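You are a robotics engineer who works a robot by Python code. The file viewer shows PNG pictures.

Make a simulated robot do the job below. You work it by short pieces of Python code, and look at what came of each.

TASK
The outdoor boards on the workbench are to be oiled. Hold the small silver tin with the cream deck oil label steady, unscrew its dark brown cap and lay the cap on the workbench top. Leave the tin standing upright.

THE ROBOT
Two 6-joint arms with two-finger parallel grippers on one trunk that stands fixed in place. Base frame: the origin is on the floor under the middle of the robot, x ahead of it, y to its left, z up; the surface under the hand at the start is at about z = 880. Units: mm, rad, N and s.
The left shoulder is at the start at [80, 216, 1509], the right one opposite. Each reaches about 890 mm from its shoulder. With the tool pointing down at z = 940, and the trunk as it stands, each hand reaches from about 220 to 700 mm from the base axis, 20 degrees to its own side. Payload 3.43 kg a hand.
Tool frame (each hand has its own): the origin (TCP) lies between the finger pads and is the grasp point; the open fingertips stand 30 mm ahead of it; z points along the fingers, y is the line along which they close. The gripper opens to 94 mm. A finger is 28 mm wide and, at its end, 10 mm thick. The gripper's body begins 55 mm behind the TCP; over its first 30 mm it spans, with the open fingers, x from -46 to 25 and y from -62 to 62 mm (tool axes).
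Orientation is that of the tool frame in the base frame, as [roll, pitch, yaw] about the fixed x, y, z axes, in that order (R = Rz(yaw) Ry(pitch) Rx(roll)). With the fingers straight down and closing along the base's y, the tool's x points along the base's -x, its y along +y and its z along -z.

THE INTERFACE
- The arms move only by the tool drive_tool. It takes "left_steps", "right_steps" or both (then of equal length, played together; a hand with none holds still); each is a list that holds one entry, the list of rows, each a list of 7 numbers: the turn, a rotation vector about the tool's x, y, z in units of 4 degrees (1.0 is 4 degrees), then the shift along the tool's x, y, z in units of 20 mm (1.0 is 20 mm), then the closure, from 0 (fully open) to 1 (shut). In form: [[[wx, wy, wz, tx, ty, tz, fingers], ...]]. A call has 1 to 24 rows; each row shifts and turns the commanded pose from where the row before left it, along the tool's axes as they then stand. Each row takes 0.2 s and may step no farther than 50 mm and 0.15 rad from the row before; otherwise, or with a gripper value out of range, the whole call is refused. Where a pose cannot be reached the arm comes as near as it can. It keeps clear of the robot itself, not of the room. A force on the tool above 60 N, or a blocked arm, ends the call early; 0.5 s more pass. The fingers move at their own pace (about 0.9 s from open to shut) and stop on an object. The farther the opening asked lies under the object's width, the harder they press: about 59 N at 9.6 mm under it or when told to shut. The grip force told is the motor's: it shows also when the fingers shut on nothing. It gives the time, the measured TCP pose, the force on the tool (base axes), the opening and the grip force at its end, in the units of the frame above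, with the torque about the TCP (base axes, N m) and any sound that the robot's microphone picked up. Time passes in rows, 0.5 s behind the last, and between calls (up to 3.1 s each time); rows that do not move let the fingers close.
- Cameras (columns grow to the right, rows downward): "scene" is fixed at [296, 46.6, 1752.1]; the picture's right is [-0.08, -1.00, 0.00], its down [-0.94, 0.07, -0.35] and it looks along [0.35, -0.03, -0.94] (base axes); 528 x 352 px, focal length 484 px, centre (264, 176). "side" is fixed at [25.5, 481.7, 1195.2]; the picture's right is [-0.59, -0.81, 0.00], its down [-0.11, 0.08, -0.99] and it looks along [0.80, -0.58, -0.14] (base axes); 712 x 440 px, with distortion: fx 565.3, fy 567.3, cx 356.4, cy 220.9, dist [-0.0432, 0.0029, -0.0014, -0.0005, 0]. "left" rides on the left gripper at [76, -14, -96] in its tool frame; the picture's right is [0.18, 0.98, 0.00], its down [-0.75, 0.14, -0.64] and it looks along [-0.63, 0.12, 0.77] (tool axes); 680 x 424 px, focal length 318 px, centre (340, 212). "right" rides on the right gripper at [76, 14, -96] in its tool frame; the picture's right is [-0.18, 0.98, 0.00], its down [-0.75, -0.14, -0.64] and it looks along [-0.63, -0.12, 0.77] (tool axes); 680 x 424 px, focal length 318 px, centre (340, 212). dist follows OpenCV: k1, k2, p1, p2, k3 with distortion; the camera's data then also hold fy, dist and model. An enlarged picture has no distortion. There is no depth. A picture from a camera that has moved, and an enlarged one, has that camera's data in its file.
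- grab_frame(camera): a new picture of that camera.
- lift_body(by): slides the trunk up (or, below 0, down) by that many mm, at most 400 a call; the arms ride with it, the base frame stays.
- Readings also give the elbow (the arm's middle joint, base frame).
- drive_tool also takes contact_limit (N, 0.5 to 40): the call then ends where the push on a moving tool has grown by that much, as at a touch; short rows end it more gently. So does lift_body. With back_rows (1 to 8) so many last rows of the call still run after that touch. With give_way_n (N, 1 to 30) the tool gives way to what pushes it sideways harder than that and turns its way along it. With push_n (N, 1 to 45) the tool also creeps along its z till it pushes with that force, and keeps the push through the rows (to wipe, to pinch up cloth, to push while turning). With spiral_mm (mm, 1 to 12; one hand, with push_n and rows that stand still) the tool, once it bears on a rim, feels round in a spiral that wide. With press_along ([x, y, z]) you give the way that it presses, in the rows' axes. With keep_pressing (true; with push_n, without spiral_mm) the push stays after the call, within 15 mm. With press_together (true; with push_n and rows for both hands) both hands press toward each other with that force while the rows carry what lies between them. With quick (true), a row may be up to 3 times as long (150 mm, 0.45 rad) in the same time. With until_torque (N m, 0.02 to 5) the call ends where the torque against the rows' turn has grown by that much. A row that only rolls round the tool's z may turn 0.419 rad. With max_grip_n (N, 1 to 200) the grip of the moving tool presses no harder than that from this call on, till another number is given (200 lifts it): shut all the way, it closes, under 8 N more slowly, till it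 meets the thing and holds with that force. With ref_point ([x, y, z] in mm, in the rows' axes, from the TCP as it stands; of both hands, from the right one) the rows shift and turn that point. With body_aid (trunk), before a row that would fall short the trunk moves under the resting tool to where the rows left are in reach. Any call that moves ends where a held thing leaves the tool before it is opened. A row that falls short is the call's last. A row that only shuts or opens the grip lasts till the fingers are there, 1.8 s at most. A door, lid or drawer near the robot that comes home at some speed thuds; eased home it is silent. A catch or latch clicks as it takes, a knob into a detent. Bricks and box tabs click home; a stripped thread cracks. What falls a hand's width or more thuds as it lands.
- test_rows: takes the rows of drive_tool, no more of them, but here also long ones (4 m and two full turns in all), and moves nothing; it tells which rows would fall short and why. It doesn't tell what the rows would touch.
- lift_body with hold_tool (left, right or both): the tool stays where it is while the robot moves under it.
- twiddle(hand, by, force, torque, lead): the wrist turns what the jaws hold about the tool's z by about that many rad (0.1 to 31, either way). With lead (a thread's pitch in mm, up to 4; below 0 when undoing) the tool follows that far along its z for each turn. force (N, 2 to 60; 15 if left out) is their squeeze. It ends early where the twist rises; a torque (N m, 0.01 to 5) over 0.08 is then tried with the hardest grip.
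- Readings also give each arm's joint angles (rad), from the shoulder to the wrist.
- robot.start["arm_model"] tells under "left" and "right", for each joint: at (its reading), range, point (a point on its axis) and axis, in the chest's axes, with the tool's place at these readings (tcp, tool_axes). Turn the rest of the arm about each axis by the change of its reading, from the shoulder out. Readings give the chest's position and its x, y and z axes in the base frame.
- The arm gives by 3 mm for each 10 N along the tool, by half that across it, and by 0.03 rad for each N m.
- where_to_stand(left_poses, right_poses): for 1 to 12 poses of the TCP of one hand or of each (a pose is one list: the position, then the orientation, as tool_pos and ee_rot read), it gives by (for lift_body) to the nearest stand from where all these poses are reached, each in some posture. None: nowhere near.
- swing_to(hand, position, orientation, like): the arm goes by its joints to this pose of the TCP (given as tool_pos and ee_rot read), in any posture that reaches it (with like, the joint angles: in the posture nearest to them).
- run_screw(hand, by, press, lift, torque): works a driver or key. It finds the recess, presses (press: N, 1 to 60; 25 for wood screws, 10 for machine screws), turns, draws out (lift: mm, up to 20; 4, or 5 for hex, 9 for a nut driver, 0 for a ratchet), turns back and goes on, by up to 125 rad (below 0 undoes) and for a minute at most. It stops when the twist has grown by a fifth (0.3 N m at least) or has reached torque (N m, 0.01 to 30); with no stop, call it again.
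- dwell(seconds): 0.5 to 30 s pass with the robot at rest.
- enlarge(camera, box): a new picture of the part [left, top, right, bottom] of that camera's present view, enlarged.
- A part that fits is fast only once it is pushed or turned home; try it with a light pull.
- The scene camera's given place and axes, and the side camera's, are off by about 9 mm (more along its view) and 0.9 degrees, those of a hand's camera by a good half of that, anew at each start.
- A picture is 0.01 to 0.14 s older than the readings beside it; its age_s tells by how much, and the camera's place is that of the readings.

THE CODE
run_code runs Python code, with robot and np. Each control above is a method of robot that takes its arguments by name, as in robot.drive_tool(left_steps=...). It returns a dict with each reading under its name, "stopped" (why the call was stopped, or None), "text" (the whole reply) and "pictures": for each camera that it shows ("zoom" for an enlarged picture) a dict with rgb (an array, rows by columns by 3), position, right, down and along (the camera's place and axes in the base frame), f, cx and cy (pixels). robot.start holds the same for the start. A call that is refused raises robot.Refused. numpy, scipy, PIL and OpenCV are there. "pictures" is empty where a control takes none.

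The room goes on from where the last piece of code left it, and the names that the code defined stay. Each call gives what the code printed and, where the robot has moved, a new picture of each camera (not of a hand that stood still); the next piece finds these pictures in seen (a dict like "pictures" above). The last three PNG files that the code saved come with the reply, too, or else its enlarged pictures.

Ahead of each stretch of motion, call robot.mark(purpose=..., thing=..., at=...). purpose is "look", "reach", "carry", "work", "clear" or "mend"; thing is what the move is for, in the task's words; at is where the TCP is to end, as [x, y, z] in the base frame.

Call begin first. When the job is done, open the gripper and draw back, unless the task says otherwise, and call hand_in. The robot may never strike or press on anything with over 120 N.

Request:
begin()

```text
The code runs in /workdir/runs/start0.
t: 0.0
left_tool_pos: [682.7, 216.3, 1154.9]
left_ee_rot: [3.141, 0.0, -3.14]
left_wrist_force: [-0.5, -0.5, -0.6]
left_moment: [0.01, -0.04, 0.01]
left_width: 94.1
left_grasp_force: 0.1
left_joint angles: [0.0, 0.82, 0.0, 1.089, 0.0, -1.909, 0.0]
left_elbow: [369.5, 216.7, 1287.7]
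right_tool_pos: [609.0, -189.7, 1114.9]
right_ee_rot: [-3.14, 0.001, 3.141]
right_wrist_force: [0.0, -0.3, 0.1]
right_moment: [0.0, 0.03, 0.02]
right_width: 94.0
right_grasp_force: 0.1
right_joint angles: [-0.049, 0.564, 0.0, 1.431, 0.0, -1.995, 0.049]
right_elbow: [305.2, -202.3, 1222.2]
trunk travel left (down, up): [-840.0, 0.0]
chest position: [0.3, -0.2, 1509.3]
chest axes: [[1.0, 0.0, -0.0003], [0.0, 1.0, 0.0], [0.0003, 0.0, 1.0]]
at 0 s; pictures: scene, right, left, side
```

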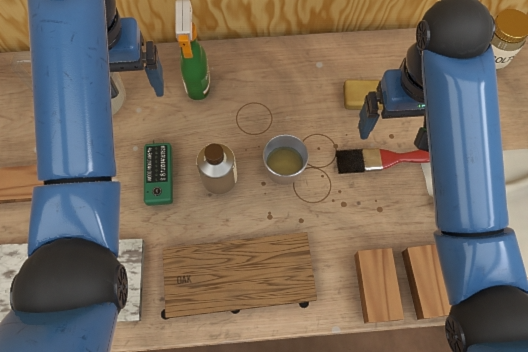

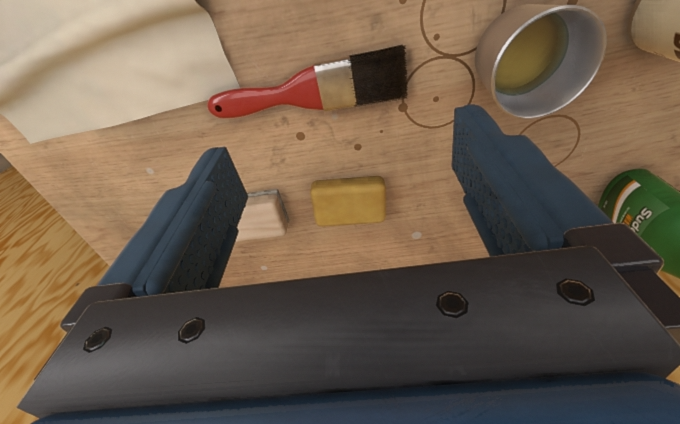

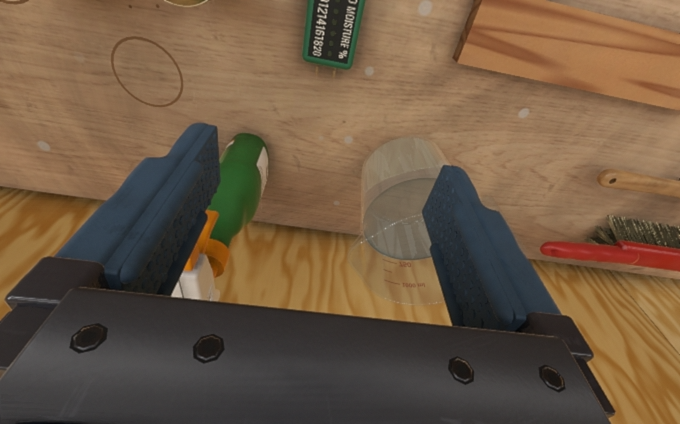

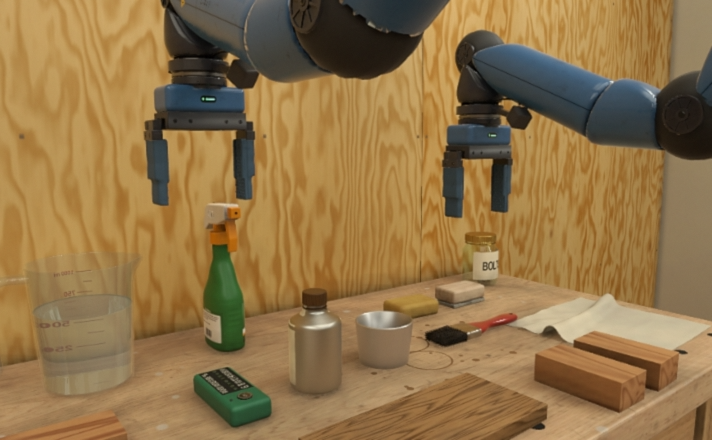

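```python
import json
print(robot.start.keys())
print(json.dumps(robot.start["arm_model"],default=lambda o: np.asarray(o).tolist()))
for k,p in robot.start["pictures"].items():
    print(k,{a:(b if a!='rgb' else b.shape) for a,b in p.items()})
from PIL import Image
z1=robot.enlarge(camera="scene",box=[170,120,280,210])
z2=robot.enlarge(camera="side",box=[240,275,420,410])
for i,z in enumerate([z1,z2]):
    p=z["pictures"]["zoom"]; print({a:(b if a!='rgb' else b.shape) for a,b in p.items()})
    Image.fromarray(p["rgb"]).save(f"z{i}.png")
```

```text
dict_keys(['stopped', 'text', 't', 'left_tool_pos', 'left_ee_rot', 'left_wrist_force', 'left_moment', 'left_width', 'left_grasp_force', 'left_joint angles', 'left_elbow', 'right_tool_pos', 'right_ee_rot', 'right_wrist_force', 'right_moment', 'right_width', 'right_grasp_force', 'right_joint angles', 'right_elbow', 'trunk travel left (down, up)', 'chest position', 'chest axes', 'pictures', 'arm_model'])
{"left": {"at": [0.0, 0.82048, 0.0, 1.08909, 0.00035, -1.90956, 0.00052], "range": [[-1.8675, 1.8675], [-1.15192, 2.16421], [0.0, 0.0], [0.03491, 2.56563], [-2.86234, 2.86234], [-2.00713, 2.00713], [-3.00197, 3.00197]], "point": [[79.5, 215.6, 102.1], [79.5, 215.6, 0.2], [159.1, 215.6, -73.9], [369.9, 215.6, -219.7], [478.1, 215.6, -220.8], [681.7, 215.7, -149.0], [681.8, 215.6, -219.0]], "axis": [[-0.0003, 0.0, 1.0], [0.0001, -1.0, 0.0], [0.0, 0.0, 0.0], [0.0001, -1.0, 0.0], [-0.9431, 0.0, -0.3326], [-0.0001, -1.0, 0.0003], [-0.0003, 0.0003, 1.0]], "slides": [false, false, false, false, false, false, false], "tcp": [681.8, 215.6, -354.0], "tool_axes": [[-1.0, -0.0005, -0.0003], [-0.0005, 1.0, -0.0003], [0.0003, -0.0003, -1.0]]}, "right": {"at": [-0.04887, 0.56392, 0.0, 1.431, 0.0, -1.99474, 0.04869], "range": [[-1.8675, 1.8675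], [-1.15192, 2.16421], [0.0, 0.0], [0.03491, 2.56563], [-2.86234, 2.86234], [-2.00713, 2.00713], [-3.00197, 3.00197]], "point": [[79.5, -215.6, 102.1], [79.5, -215.6, 0.2], [137.6, -212.8, -91.6], [304.3, -204.7, -286.2], [412.1, -199.4, -278.1], [608.6, -189.8, -189.2], [608.6, -189.8, -259.2]], "axis": [[0.0003, 0.0, -1.0], [0.0488, -0.9988, 0.0], [0.0, 0.0, 0.0], [0.0488, -0.9988, 0.0], [0.9102, 0.0445, 0.4118], [0.0488, -0.9988, 0.0001], [0.0004, 0.0, -1.0]], "slides": [false, false, false, false, false, false, false], "tcp": [608.7, -189.8, -394.2], "tool_axes": [[-1.0, 0.0, -0.0004], [0.0, 1.0, 0.0], [0.0004, 0.0, -1.0]]}}
scene {'position': array([ 296. ,   46.6, 1752.1]), 'right': array([-0.0781, -0.9969,  0.    ]), 'down': array([-0.935 ,  0.0733, -0.3469]), 'along': array([ 0.3459, -0.0271, -0.9379]), 'f': 483.6, 'cx': 264.0, 'cy': 176.0, 'age_s': 0.064, 'rgb': (352, 528, 3)}
right {'position': array([ 534.5, -175.9, 1209.6]), 'right': array([0.1851, 0.9827, 0.0016]), 'down': array([ 0.754 , -0.143 ,  0.6411]), 'along': array([ 0.6303, -0.1174, -0.7674]), 'f': 317.6, 'cx': 340.0, 'cy': 212.0, 'age_s': 0.028, 'rgb': (424, 680, 3)}
left {'position': array([ 605.1,  201.8, 1248.4]), 'right': array([-1.854e-01,  9.827e-01, -6.000e-04]), 'down': array([0.7534, 0.1425, 0.6419]), 'along': array([ 0.6309,  0.1186, -0.7668]), 'f': 317.6, 'cx': 340.0, 'cy': 212.0, 'age_s': 0.044, 'rgb': (424, 680, 3)}
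side {'position': array([  25.5,  481.7, 1195.2]), 'right': array([-0.5892, -0.808 ,  0.    ]), 'down': array([-0.1111,  0.081 , -0.9905]), 'along': array([ 0.8003, -0.5836, -0.1375]), 'f': 565.3, 'cx': 356.4, 'cy': 220.9, 'fy': 567.3, 'dist': array([-0.0432,  0.0029, -0.0014, -0.0005,  0.    ]), 'model': 'radial', 'age_s': 0.119, 'rgb': (440, 712, 3)}
{'position': array([ 296. ,   46.6, 1752.1]), 'right': array([-0.0781, -0.9969,  0.    ]), 'down': array([-0.935 ,  0.0733, -0.3469]), 'along': array([ 0.3459, -0.0271, -0.9379]), 'f': 1891.2, 'cx': 416.5, 'cy': 219.0, 'age_s': 0.064, 'rgb': (352, 528, 3)}
{'position': array([  25.5,  481.7, 1195.2]), 'right': array([-0.5892, -0.808 ,  0.    ]), 'down': array([-0.1111,  0.081 , -0.9905]), 'along': array([ 0.8003, -0.5836, -0.1375]), 'f': 1839.2, 'cx': 442.4, 'cy': -175.6, 'age_s': 0.119, 'rgb': (443, 712, 3)}
at 0 s; pictures: z0.png, z1.png
```

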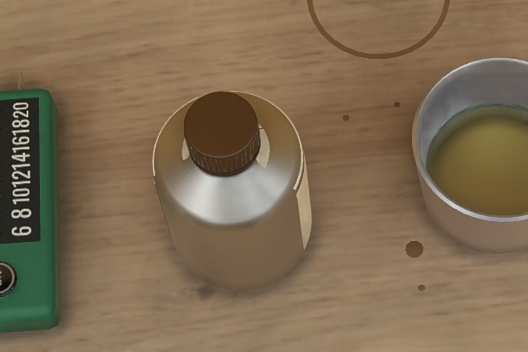

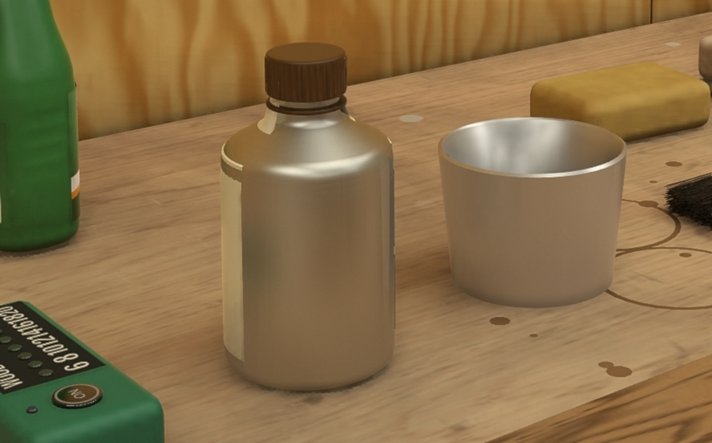

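```python
import cv2
from scipy.spatial.transform import Rotation as Rot
np.set_printoptions(precision=3,suppress=True)
def ray(p,u,v):
    if 'dist' in p and p.get('dist') is not None:
        K=np.array([[p['f'],0,p['cx']],[0,p.get('fy',p['f']),p['cy']],[0,0,1]])
        x,y=cv2.undistortPoints(np.array([[[u,v]]],float),K,np.array(p['dist']))[0,0]
    else:
        x,y=(u-p['cx'])/p['f'],(v-p['cy'])/p.get('fy',p['f'])
    d=np.array(p['along'])+x*np.array(p['right'])+y*np.array(p['down'])
    return np.array(p['position'],float),d/np.linalg.norm(d)
def onz(p,u,v,z):
    o,d=ray(p,u,v); return o+d*(z-o[2])/d[2]
def tri(*rs):
    A=np.zeros((3,3));b=np.zeros(3)
    for o,d in rs:
        M=np.eye(3)-np.outer(d,d);A+=M;b+=M@o
    x=np.linalg.solve(A,b)
    return x,[np.linalg.norm(np.cross(x-o,d)) for o,d in rs]
def proj(p,X):
    X=np.array(X,float)-p['position']; z=X@p['along']
    return np.array([p['cx']+p['f']*(X@p['right'])/z,p['cy']+p.get('fy',p['f'])*(X@p['down'])/z])
S=robot.start["pictures"]; a=z1["pictures"]["zoom"]; b=z2["pictures"]["zoom"]
print("cap top",tri(ray(a,221.5,124),ray(b,306,51)))
print("shoulder centre",tri(ray(a,228,158),ray(b,307,155)))
print("cup rim",tri(ray(S['scene'],286,156),ray(b,533,146),ray(S['right'],549,60)))
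print("spot1",tri(ray(a,414,249),ray(b,500,321)))
print("spot2",tri(ray(a,421,287.5),ray(b,534,335.5)))
print("ring",tri(ray(S['scene'],254,119),ray(S['left'],147,71)))
print("ring2",tri(ray(S['scene'],312,185),ray(S['side'],427,360)))
print("ring3",tri(ray(S['scene'],319,151),ray(S['right'],439,91)))
for n,uv in dict(meter_fl=(145,144),meter_fr=(172,143),meter_nl=(144,205),meter_nr=(173,204)).items(): print(n,onz(S['scene'],*uv,903))
for n,uv in dict(oak_fl=(163,245),oak_fr=(308,232),oak_nl=(165,317),oak_nr=(317,300)).items(): print(n,onz(S['scene'],*uv,905))
print("spray base",onz(S['side'],224,343,880), "top",tri(ray(S['scene'],184,18),ray(S['side'],222,205)))
print("beaker base",onz(S['side'],88,378,880))
z3=robot.enlarge(camera="right",box=[560,0,680,90]); Image.fromarray(z3["pictures"]["zoom"]["rgb"]).save("z2.png")
Image.fromarray(S['scene']['rgb']).resize((1584,1056),Image.LANCZOS).save("sc.png")
Image.fromarray(S['side']['rgb']).resize((1424,880),Image.LANCZOS).save("sd.png")
```

```text
cap top (array([ 623.281,  107.795, 1006.578]), [np.float64(3.6496378745270572), np.float64(3.649637874527077)])
shoulder centre (array([624.244, 108.191, 964.378]), [np.float64(2.7925514768861492), np.float64(2.7925514768862194)])
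cup rim (array([635.683, -19.838, 937.666]), [np.float64(3.4143737736119353), np.float64(6.669944153003725), np.float64(4.218103544612303)])
spot1 (array([603.895,  26.145, 881.825]), [np.float64(3.205631088893593), np.float64(3.205631088893616)])
spot2 (array([583.79 ,  24.198, 882.026]), [np.float64(3.0885405273949504), np.float64(3.0885405273950925)])
ring (array([730.055,  31.282, 912.941]), [np.float64(5.337042827042997), np.float64(5.337042827042745)])
ring2 (array([594.707, -65.516, 882.251]), [np.float64(4.197913270117475), np.float64(4.197913270117465)])
ring3 (array([670.007, -92.782, 863.354]), [np.float64(1.5988628180677185), np.float64(1.5988628180676983)])
meter_fl [692.259 244.603 903.   ]
meter_fr [690.315 192.925 903.   ]
meter_nl [569.86  245.581 903.   ]
meter_nr [567.628 192.609 903.   ]
oak_fl [492.295 210.943 905.   ]
oak_fr [495.654 -48.076 905.   ]
oak_nl [368.784 208.31  905.   ]
oak_nr [376.513 -50.381 905.   ]
spray base [845.095 144.893 880.   ] top (array([ 826.386,  142.01 , 1099.225]), [np.float64(6.004054628696029), np.float64(6.004054628696153)])
beaker base [823.056 351.294 880.   ]
at 0 s; pictures: z2.png, sc.png, sd.png
```

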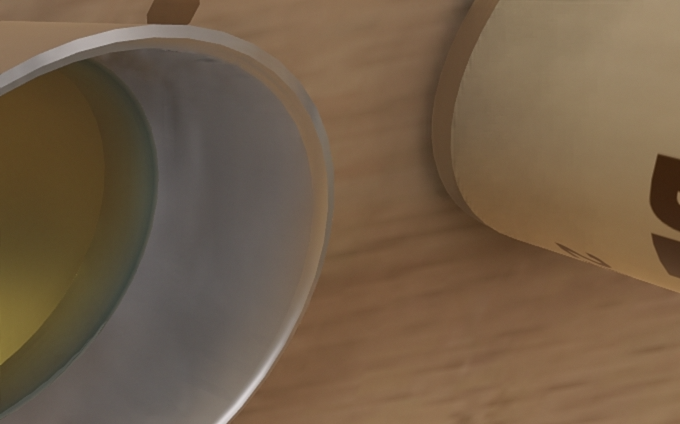

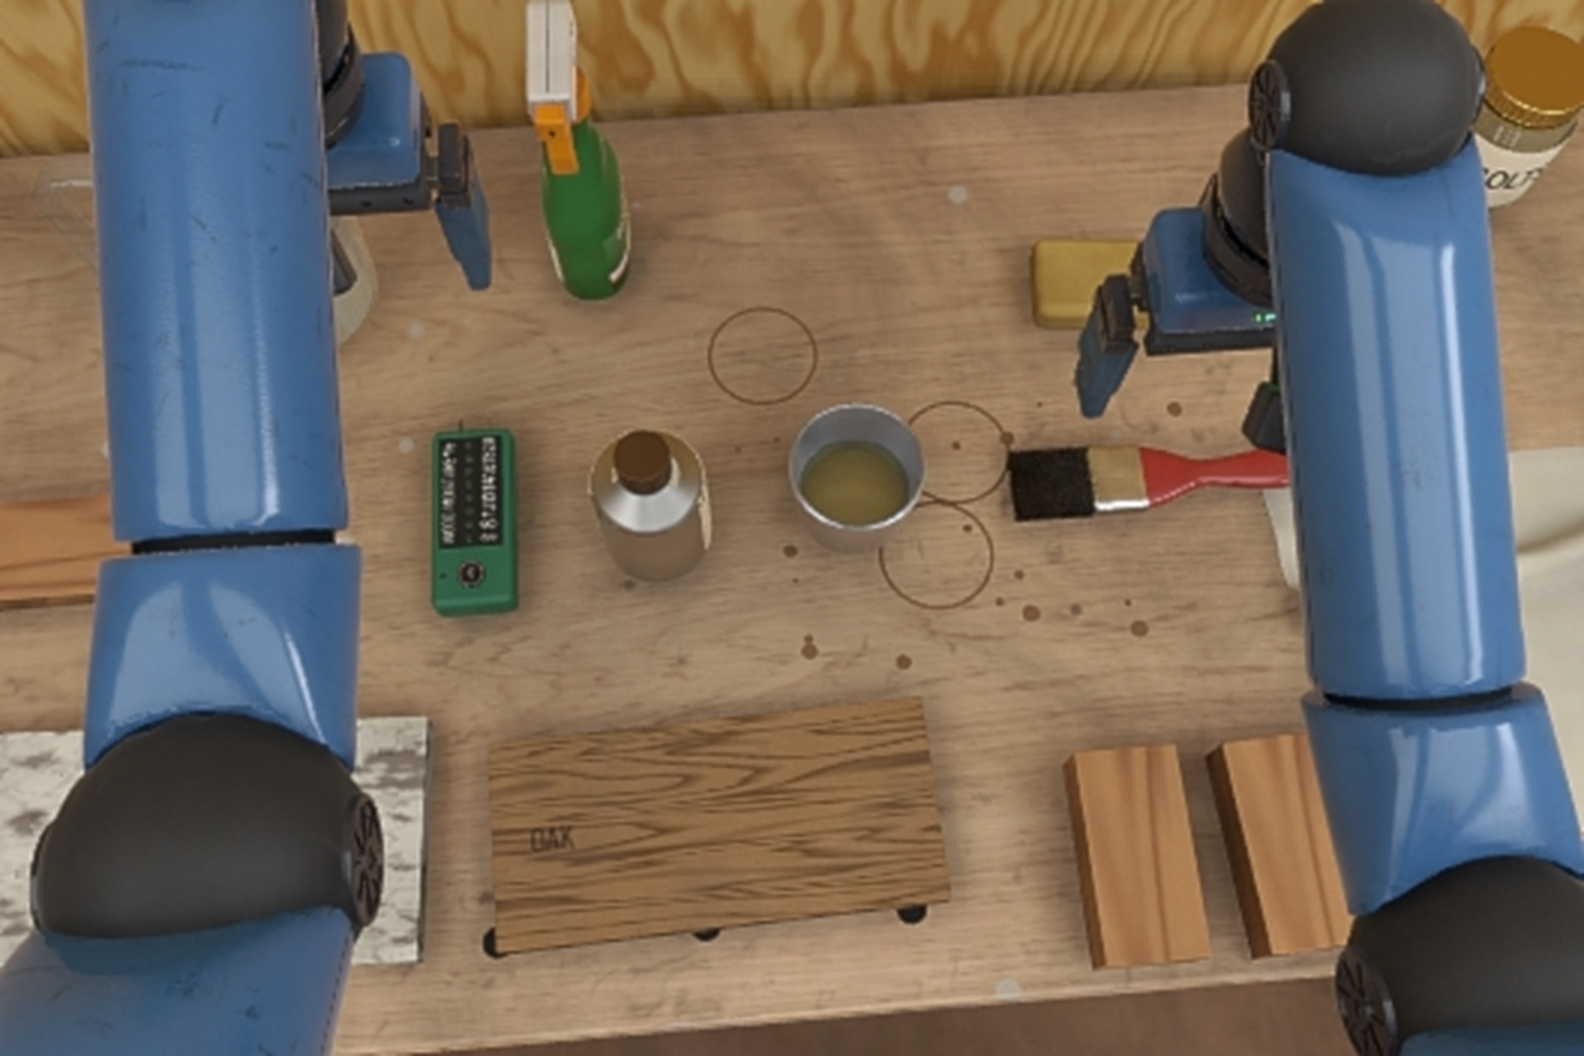

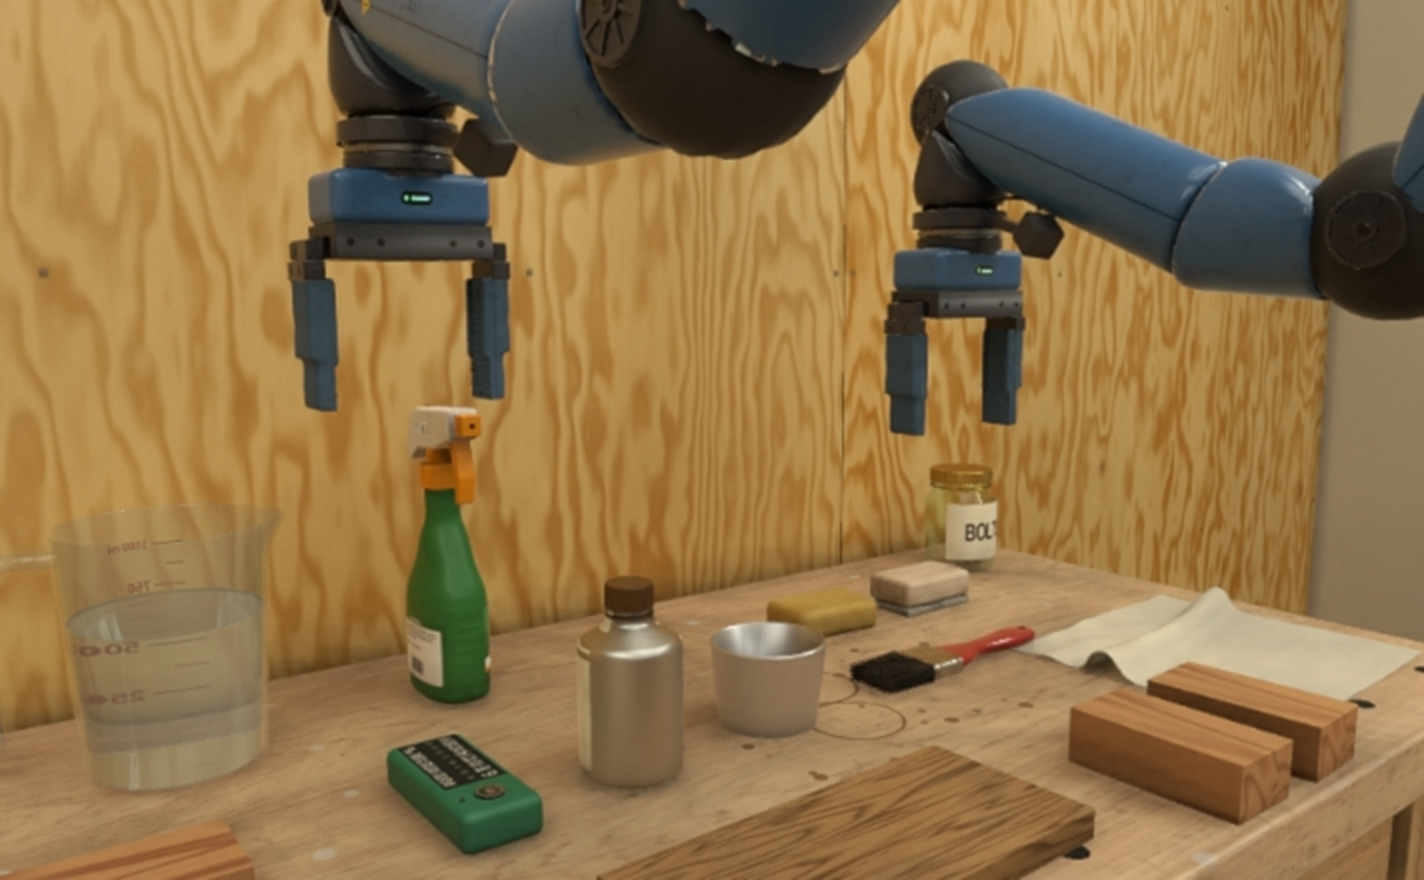

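```python
def zoom(cam,box,name=None,scale=2):
    p=robot.enlarge(camera=cam,box=box)["pictures"]["zoom"]
    if name:
        im=Image.fromarray(p['rgb']); im.resize((im.width*scale,im.height*scale),Image.LANCZOS).save(name)
    return p
def RR(e): return Rot.from_euler('xyz',e).as_matrix()
st=robot.start
def toolpts(r,hand,P): return np.array(r[hand+'_tool_pos'])+np.array(P,float)@RR(r[hand+'_ee_rot']).T
def overlay(p,pts,name,scale=2,col=(255,0,0)):
    im=cv2.resize(p['rgb'],None,fx=scale,fy=scale,interpolation=cv2.INTER_CUBIC)
    for X in pts:
        u=proj(p,X)*scale
        if np.all(np.abs(u)<1e4): cv2.circle(im,(int(round(u[0]-.5)),int(round(u[1]-.5))),2,col,-1)
    Image.fromarray(im).save(name)
tips=[[sx*14,sy*y,30] for sx in(-1,1) for sy in(-1,1) for y in (47,57)]+[[x,y,z] for x in(-46,25) for y in(-62,62) for z in(-55,-85)]
zl=zoom("side",[120,40,290,215]); overlay(zl,toolpts(st,'left',tips+[[76,-14,-96],[0,0,-205],[0,0,-135]]),"a.png")
zr=zoom("side",[410,90,560,225]); overlay(zr,toolpts(st,'right',tips+[[76,14,-96],[0,0,-205],[0,0,-135]]),"b.png")
zs=zoom("scene",[90,0,450,160]); overlay(zs,np.vstack([toolpts(st,'right',tips+[[76,14,-96]]),toolpts(st,'left',tips)]),"c.png",3)
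```

```text
at 0 s; pictures: a.png, b.png, c.png
```

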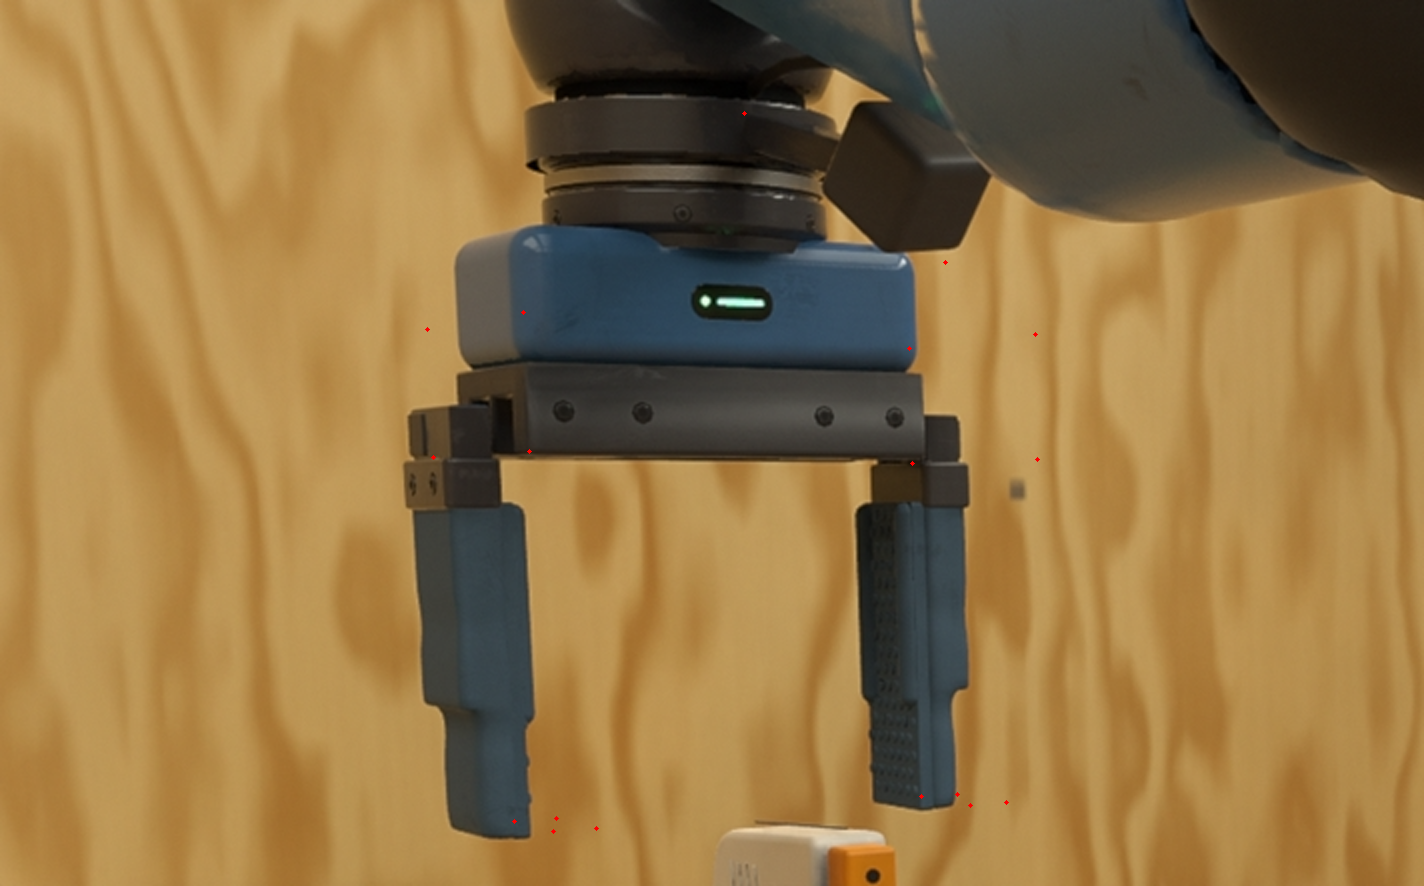

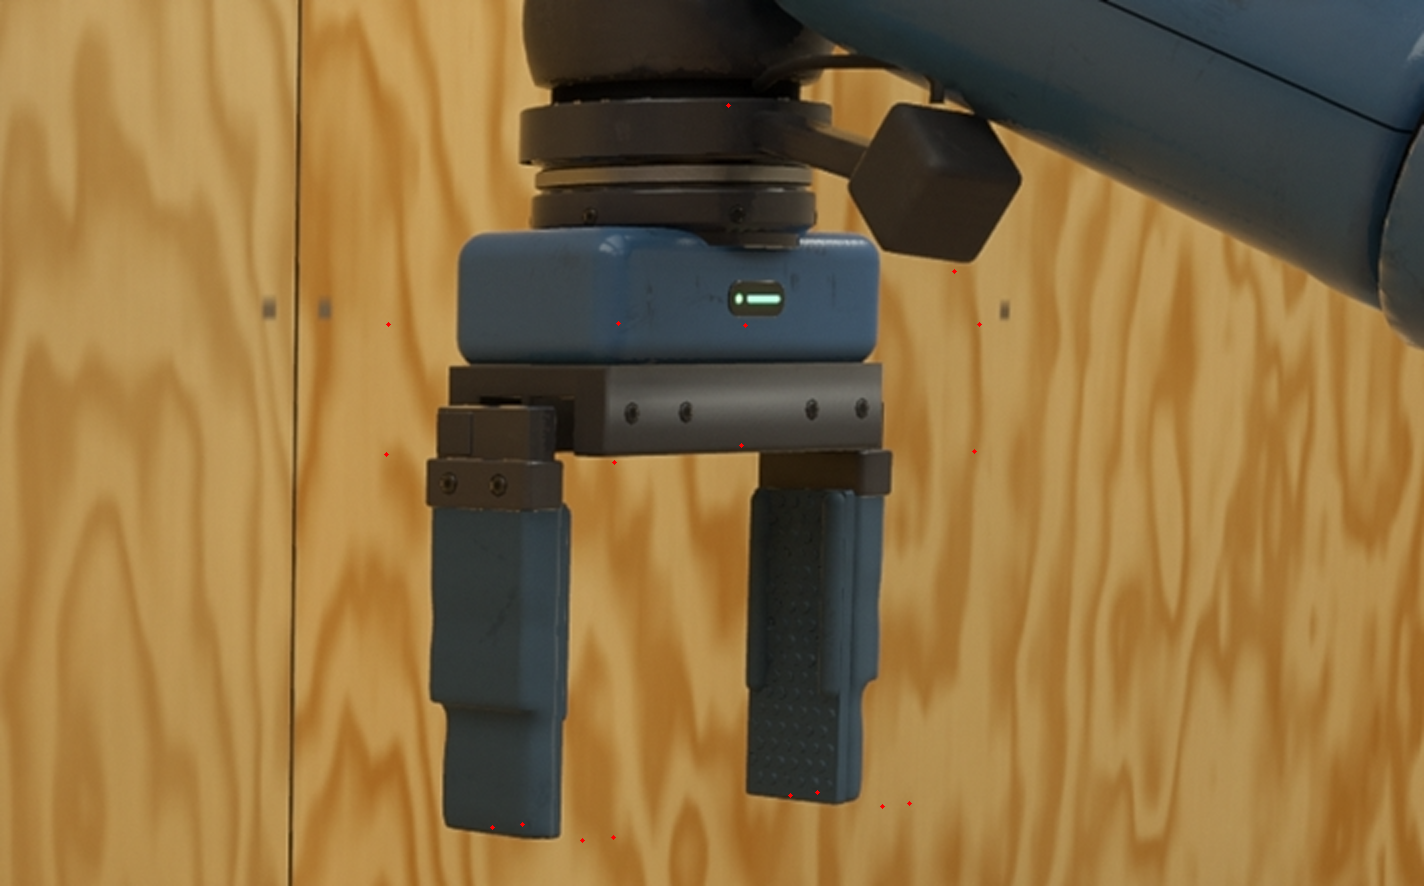

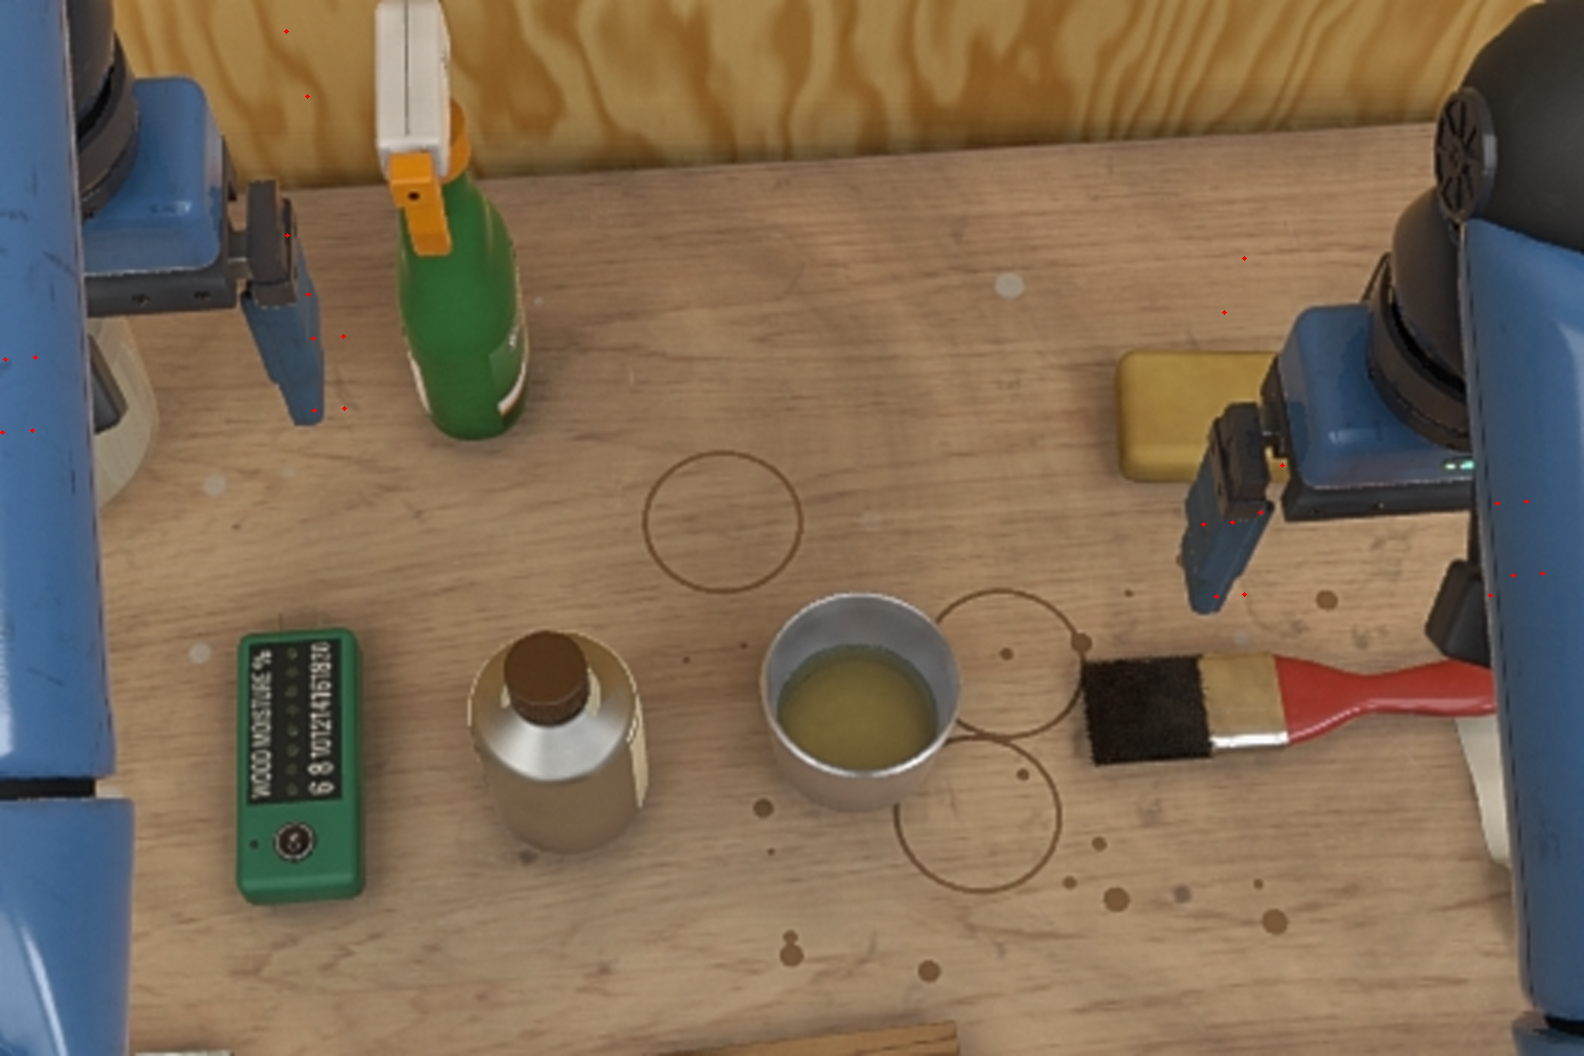

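```python
for k in('left','right'):
    Image.fromarray(S[k]['rgb']).resize((1700,1060),Image.LANCZOS).save(k+".png")
zt=zoom("side",[140,270,540,440],"t.png",2)
print({a:(b if a!='rgb' else b.shape) for a,b in zt.items()})
```

```text
{'position': array([  25.5,  481.7, 1195.2]), 'right': array([-0.589, -0.808,  0.   ]), 'down': array([-0.111,  0.081, -0.991]), 'along': array([ 0.8  , -0.584, -0.138]), 'f': 993.1, 'cx': 385.1, 'cy': 41.3, 'age_s': 0.119, 'rgb': (443, 712, 3)}
at 0 s; pictures: left.png, right.png, t.png
```

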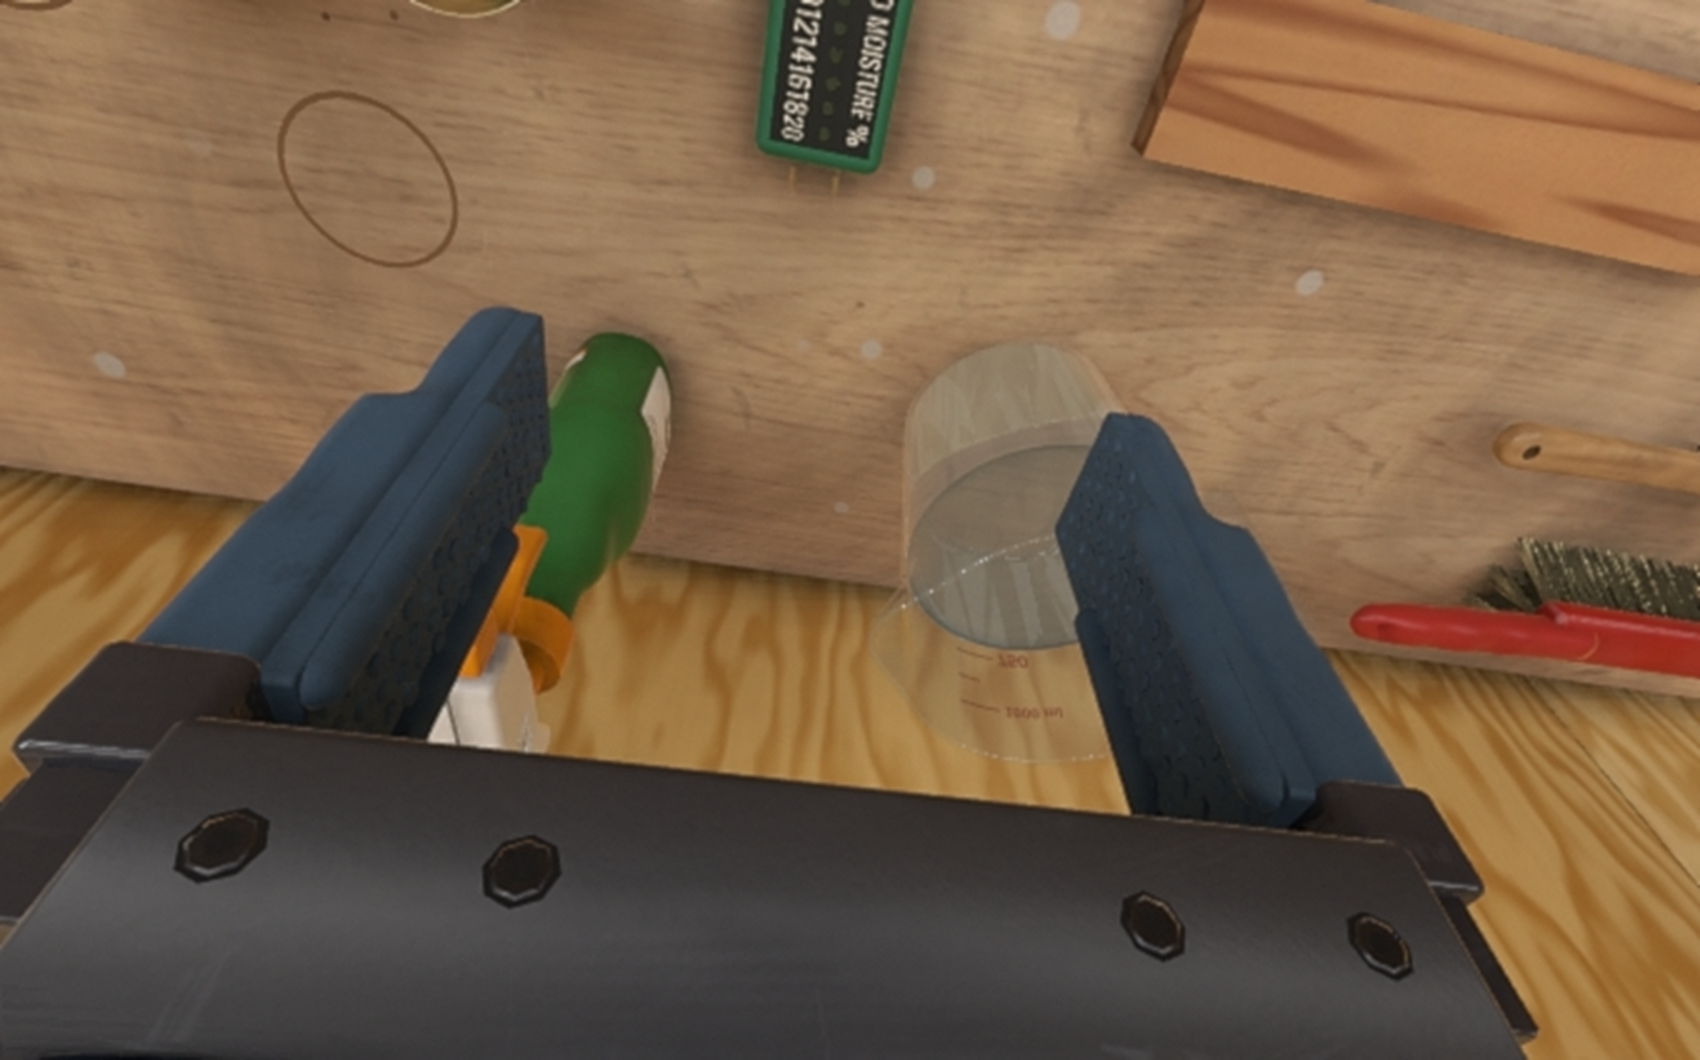

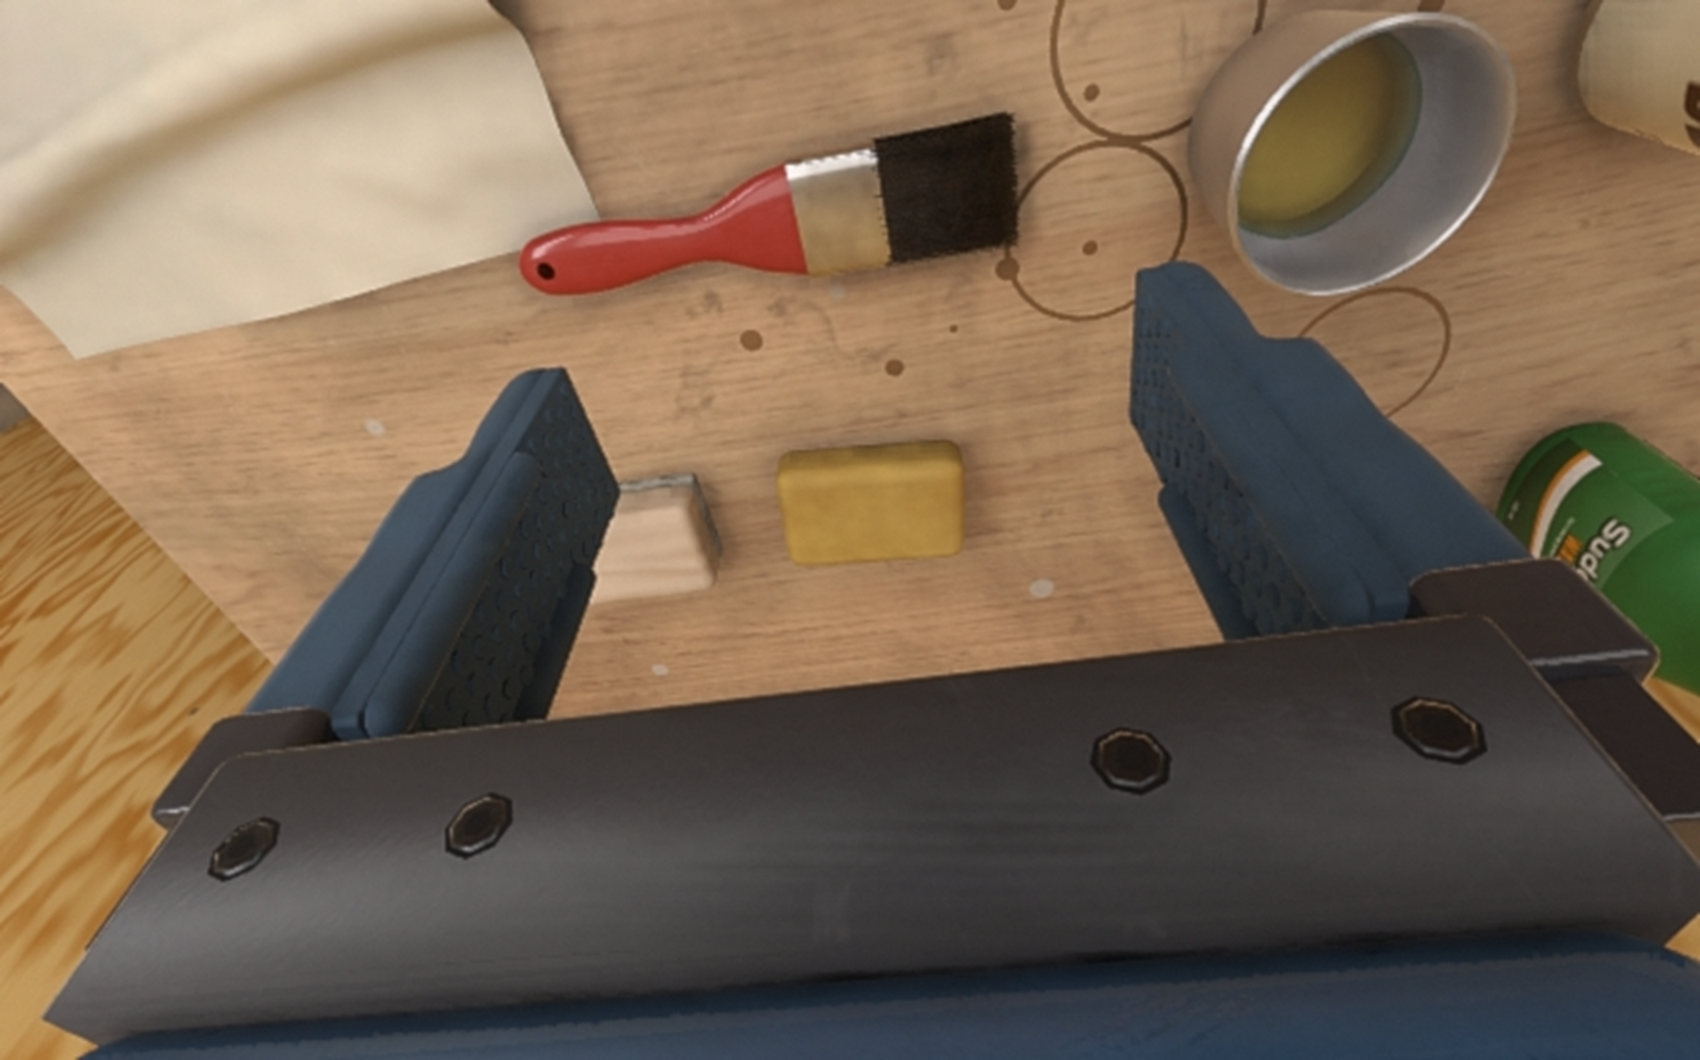

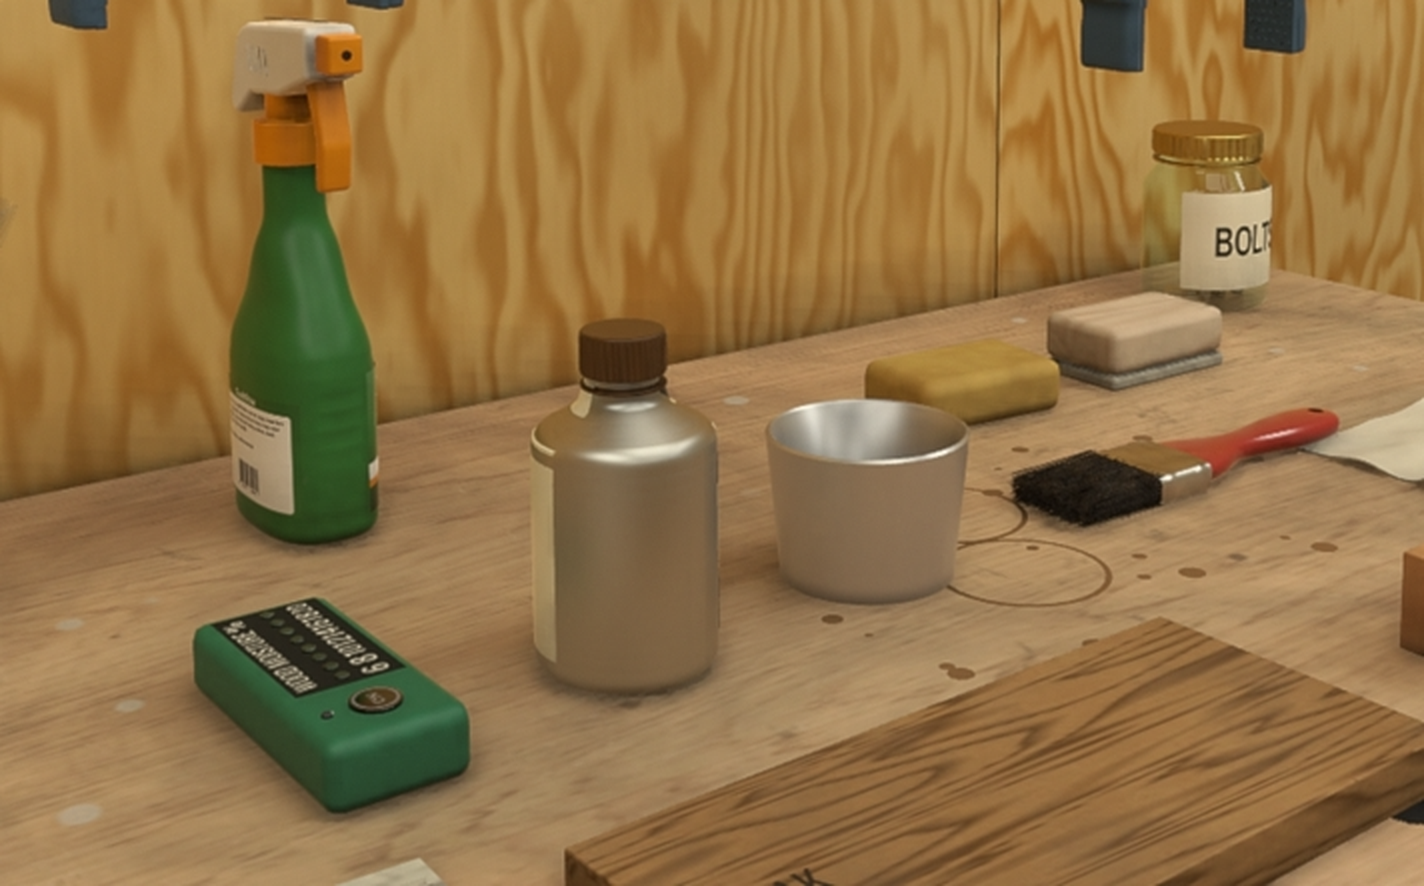

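```python
from scipy.optimize import least_squares
OBS=[] # cam, pic, uv, point spec, sigma(px of that pic)
F0=dict(scene=483.6,side=565.3,left=317.6,right=317.6)
def add(cam,p,sc,d,sig=0.5):
    for k,uv in d: OBS.append((cam,{a:b for a,b in p.items() if a!='rgb'},np.array(uv)/sc,k,sig*p['f']/F0[cam]))
T=lambda n:('table',n); W=lambda n:('free',n)
def G(r,h,n,sx,sy): return ('tool',n,np.array(r[h+'_tool_pos']),RR(r[h+'_ee_rot']),sx,sy,r[h+'_width'])
add('scene',zs,3,[(T('A'),(199,654)),(T('B'),(215,485)),(T('D'),(1009,285)),(T('E'),(1327,600)),(T('F'),(1082,643)),(T('G'),(1007,654)),(T('H'),(1023,775)),(T('s1'),(763,808)),(T('s2'),(771,852)),(T('I'),(1099,844)),(T('J'),(1070,883)),(T('K'),(1117,899)),(T('L'),(1275,921)),(T('M'),(791,955)),(T('N'),(686,660)),(T('O'),(744,645)),(T('P'),(1129,593)),(W('btn'),(294,841)),(W('noz'),(413,196)),(G(st,'left','s1',1,-1),(141,299)),(G(st,'left','s2',1,-1),(203,295))])
add('side',zt,2,[(T('A'),(129,706)),(T('B'),(69,625)),(T('C'),(79,814)),(T('D'),(736,400)),(T('E'),(1020,450)),(T('F'),(991,493)),(T('H'),(1032,548)),(T('s1'),(832,619)),(T('s2'),(869,635)),(T('I'),(1139,556)),(T('J'),(1146,577)),(T('K'),(1192,573)),(T('L'),(1324,547)),(T('M'),(960,674)),(W('btn'),(376,697)),(W('noz'),(346,56)),(W('hole'),(1315,410))])
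add('left',S['left'],2.5,[(T('A'),(923,177)),(T('B'),(871,349)),(T('C'),(1063,20)),(T('D'),(109,365)),(T('N'),(394,15)),(T('O'),(326,16))])
add('right',S['right'],2.5,[(T('D'),(1041,589)),(T('E'),(894,368)),(T('F'),(1007,269)),(T('G'),(1090,248)),(T('H'),(1092,92)),(T('P'),(953,329)),(W('hole'),(546,270))])
add('left',S['left'],2.5,[(G(st,'left','s2',1,-1),(221,845)),(G(st,'left','s1',1,-1),(521,871)),(G(st,'left','s1',1,1),(1153,926)),(G(st,'left','s2',1,1),(1380,945))],0.7)
add('right',S['right'],2.5,[(G(st,'right','s2',1,-1),(243,848)),(G(st,'right','s1',1,-1),(478,825)),(G(st,'right','s1',1,1),(1131,761)),(G(st,'right','s2',1,1),(1439,730))],0.7)
add('left',S['left'],2.5,[(G(st,'left','tip',1,-1),(542,317)),(G(st,'left','tip',-1,-1),(550,457)),(G(st,'left','tip',1,1),(1111,413)),(G(st,'left','tip',-1,1),(1057,532))],1)
add('right',S['right'],2.5,[(G(st,'right','tip',1,-1),(564,369)),(G(st,'right','tip',-1,-1),(619,491)),(G(st,'right','tip',1,1),(1138,272)),(G(st,'right','tip',-1,1),(1131,416))],1)
add('side',zl,2,[(G(st,'left','s2',1,1),(563,411)),(G(st,'left','s1',1,1),(642,412)),(G(st,'left','s1',1,-1),(824,416)),(G(st,'left','s2',1,-1),(895,417)),(G(st,'left','tip',1,1),(530,837)),(G(st,'left','tip',1,-1),(921,809)),(G(st,'left','tip',-1,-1),(874,802))])
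add('side',zr,2,[(G(st,'right','s2',1,1),(631,412)),(G(st,'right','s1',1,1),(685,411)),(G(st,'right','s1',1,-1),(812,409)),(G(st,'right','s2',1,-1),(862,408)),(G(st,'right','tip',1,1),(560,837)),(G(st,'right','tip',1,-1),(838,803)),(G(st,'right','tip',-1,-1),(747,794))])
add('scene',a,1,[(W('cap'),(221.5,124))]); add('side',b,1,[(W('cap'),(306,51))])
CAMS=['scene','side','left','right']
def corr(p,c):
    M=np.array([p['right'],p['down'],p['along']]).T
    M2=M@Rot.from_rotvec(c[3:]).as_matrix(); q=dict(p)
    q['position']=np.array(p['position'])+M@c[:3]; q['right'],q['down'],q['along']=M2.T
    return q
def solve(verbose=True):
    global CAL,PT,ZT
    idx={};x0=[0.]*24+[880.]
    for cam,p,uv,k,s in OBS:
        key=k[:2]
        if key in idx: continue
        idx[key]=len(x0)
        if k[0]=='table': x0+=list(onz(p,*uv,880)[:2])
        elif k[0]=='free': x0+=list(onz(p,*uv,950))
        else: x0+=dict(s1=[20,25,-66],s2=[20,45,-66],tip=[14,0,30])[k[1]]
    def res(x):
        r=[]
        for cam,p,uv,k,s in OBS:
            i=idx[k[:2]]
            if k[0]=='table': X=[x[i],x[i+1],x[24]]
            elif k[0]=='free': X=x[i:i+3]
            else: X=k[2]+k[3]@((x[i:i+3]+([0,k[6]/2,0] if k[1]=='tip' else 0))*[k[4],k[5],1])
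            j=CAMS.index(cam)*6
            r+=list((proj(corr(p,x[j:j+6]),X)-uv)/s)
        for j,f in enumerate([1,1,.55,.55]):
            r+=list(x[6*j:6*j+3]/(np.array([5,5,8])*f))+list(x[6*j+3:6*j+6]/(0.011*f))
        r.append((x[24]-880)/8)
        i=idx[('tool','tip')]; r+=list((x[i:i+3]-[14,0,30])/[1,.7,.7])
        return np.array(r)
    s=least_squares(res,np.array(x0,float),x_scale='jac',loss='soft_l1',f_scale=2)
    x=s.x; sd=np.sqrt(np.diag(np.linalg.pinv(s.jac.T@s.jac)))
    CAL={c:x[6*j:6*j+6] for j,c in enumerate(CAMS)}; ZT=x[24]
    PT={k:x[i:i+(2 if k[0]=='table' else 3)] for k,i in idx.items()}
    if verbose:
        for c in CAMS: print(c,CAL[c][:3],np.degrees(CAL[c][3:]))
        print('table z',ZT,sd[24],'rms',np.sqrt(np.mean(s.fun**2)))
        for k,i in idx.items():
            if k[0]!='table': print(k,PT[k],sd[i:i+3])
        for o,r in zip(OBS,s.fun[:2*len(OBS)].reshape(-1,2)):
            if np.abs(r).max()>2: print('big',o[0],o[3][:2],r)
solve()
ca=corr(a,CAL['scene']); cb=corr(b,CAL['side'])
C=PT[('free','cap')]
for z in (880,890,940,950,960,965,970,980,985,990,1000,1005,1010): print(z,proj(cb,[C[0],C[1],z]))
d=(C-cb['position'])@cb['along']; print('mm/px',d/cb['f'])
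```

```text
scene [-0.339  0.548  0.811] [ 0.536  0.652 -0.195]
side [ 2.379 -0.211  9.094] [0.05  0.703 0.362]
left [ 3.997 -1.696  3.748] [-0.014  0.189 -0.011]
right [-0.461  3.151  4.534] [ 0.283  0.06  -0.542]
table z 880.4838304391292 0.8710050498953064 rms 4.706799821166769
('free', 'btn') [599.742 210.529 908.296] [1.246 0.671 1.168]
('free', 'noz') [ 780.3    130.592 1094.848] [1.218 0.699 1.098]
('tool', 's1') [ 24.428  21.777 -64.36 ] [0.413 0.185 0.75 ]
('tool', 's2') [ 24.441  39.697 -64.347] [0.399 0.275 0.751]
('free', 'hole') [ 639.351 -321.193  894.343] [0.883 1.04  1.433]
('tool', 'tip') [13.595  1.231 29.89 ] [0.179 0.195 0.673]
('free', 'cap') [ 627.104   95.922 1007.399] [1.031 0.711 1.061]
big scene ('table', 'E') [-63.024 -17.188]
880 [311.018 359.418]
890 [310.661 335.744]
940 [308.857 216.047]
950 [308.492 191.839]
960 [308.126 167.54 ]
965 [307.942 155.356]
970 [307.758 143.15 ]
980 [307.389 118.668]
985 [307.204 106.392]
990 [307.019  94.094]
1000 [306.647  69.427]
1005 [306.461  57.058]
1010 [306.274  44.666]
mm/px 0.39291592808039355
at 0 s; pictures: none, as the robot has not moved
```

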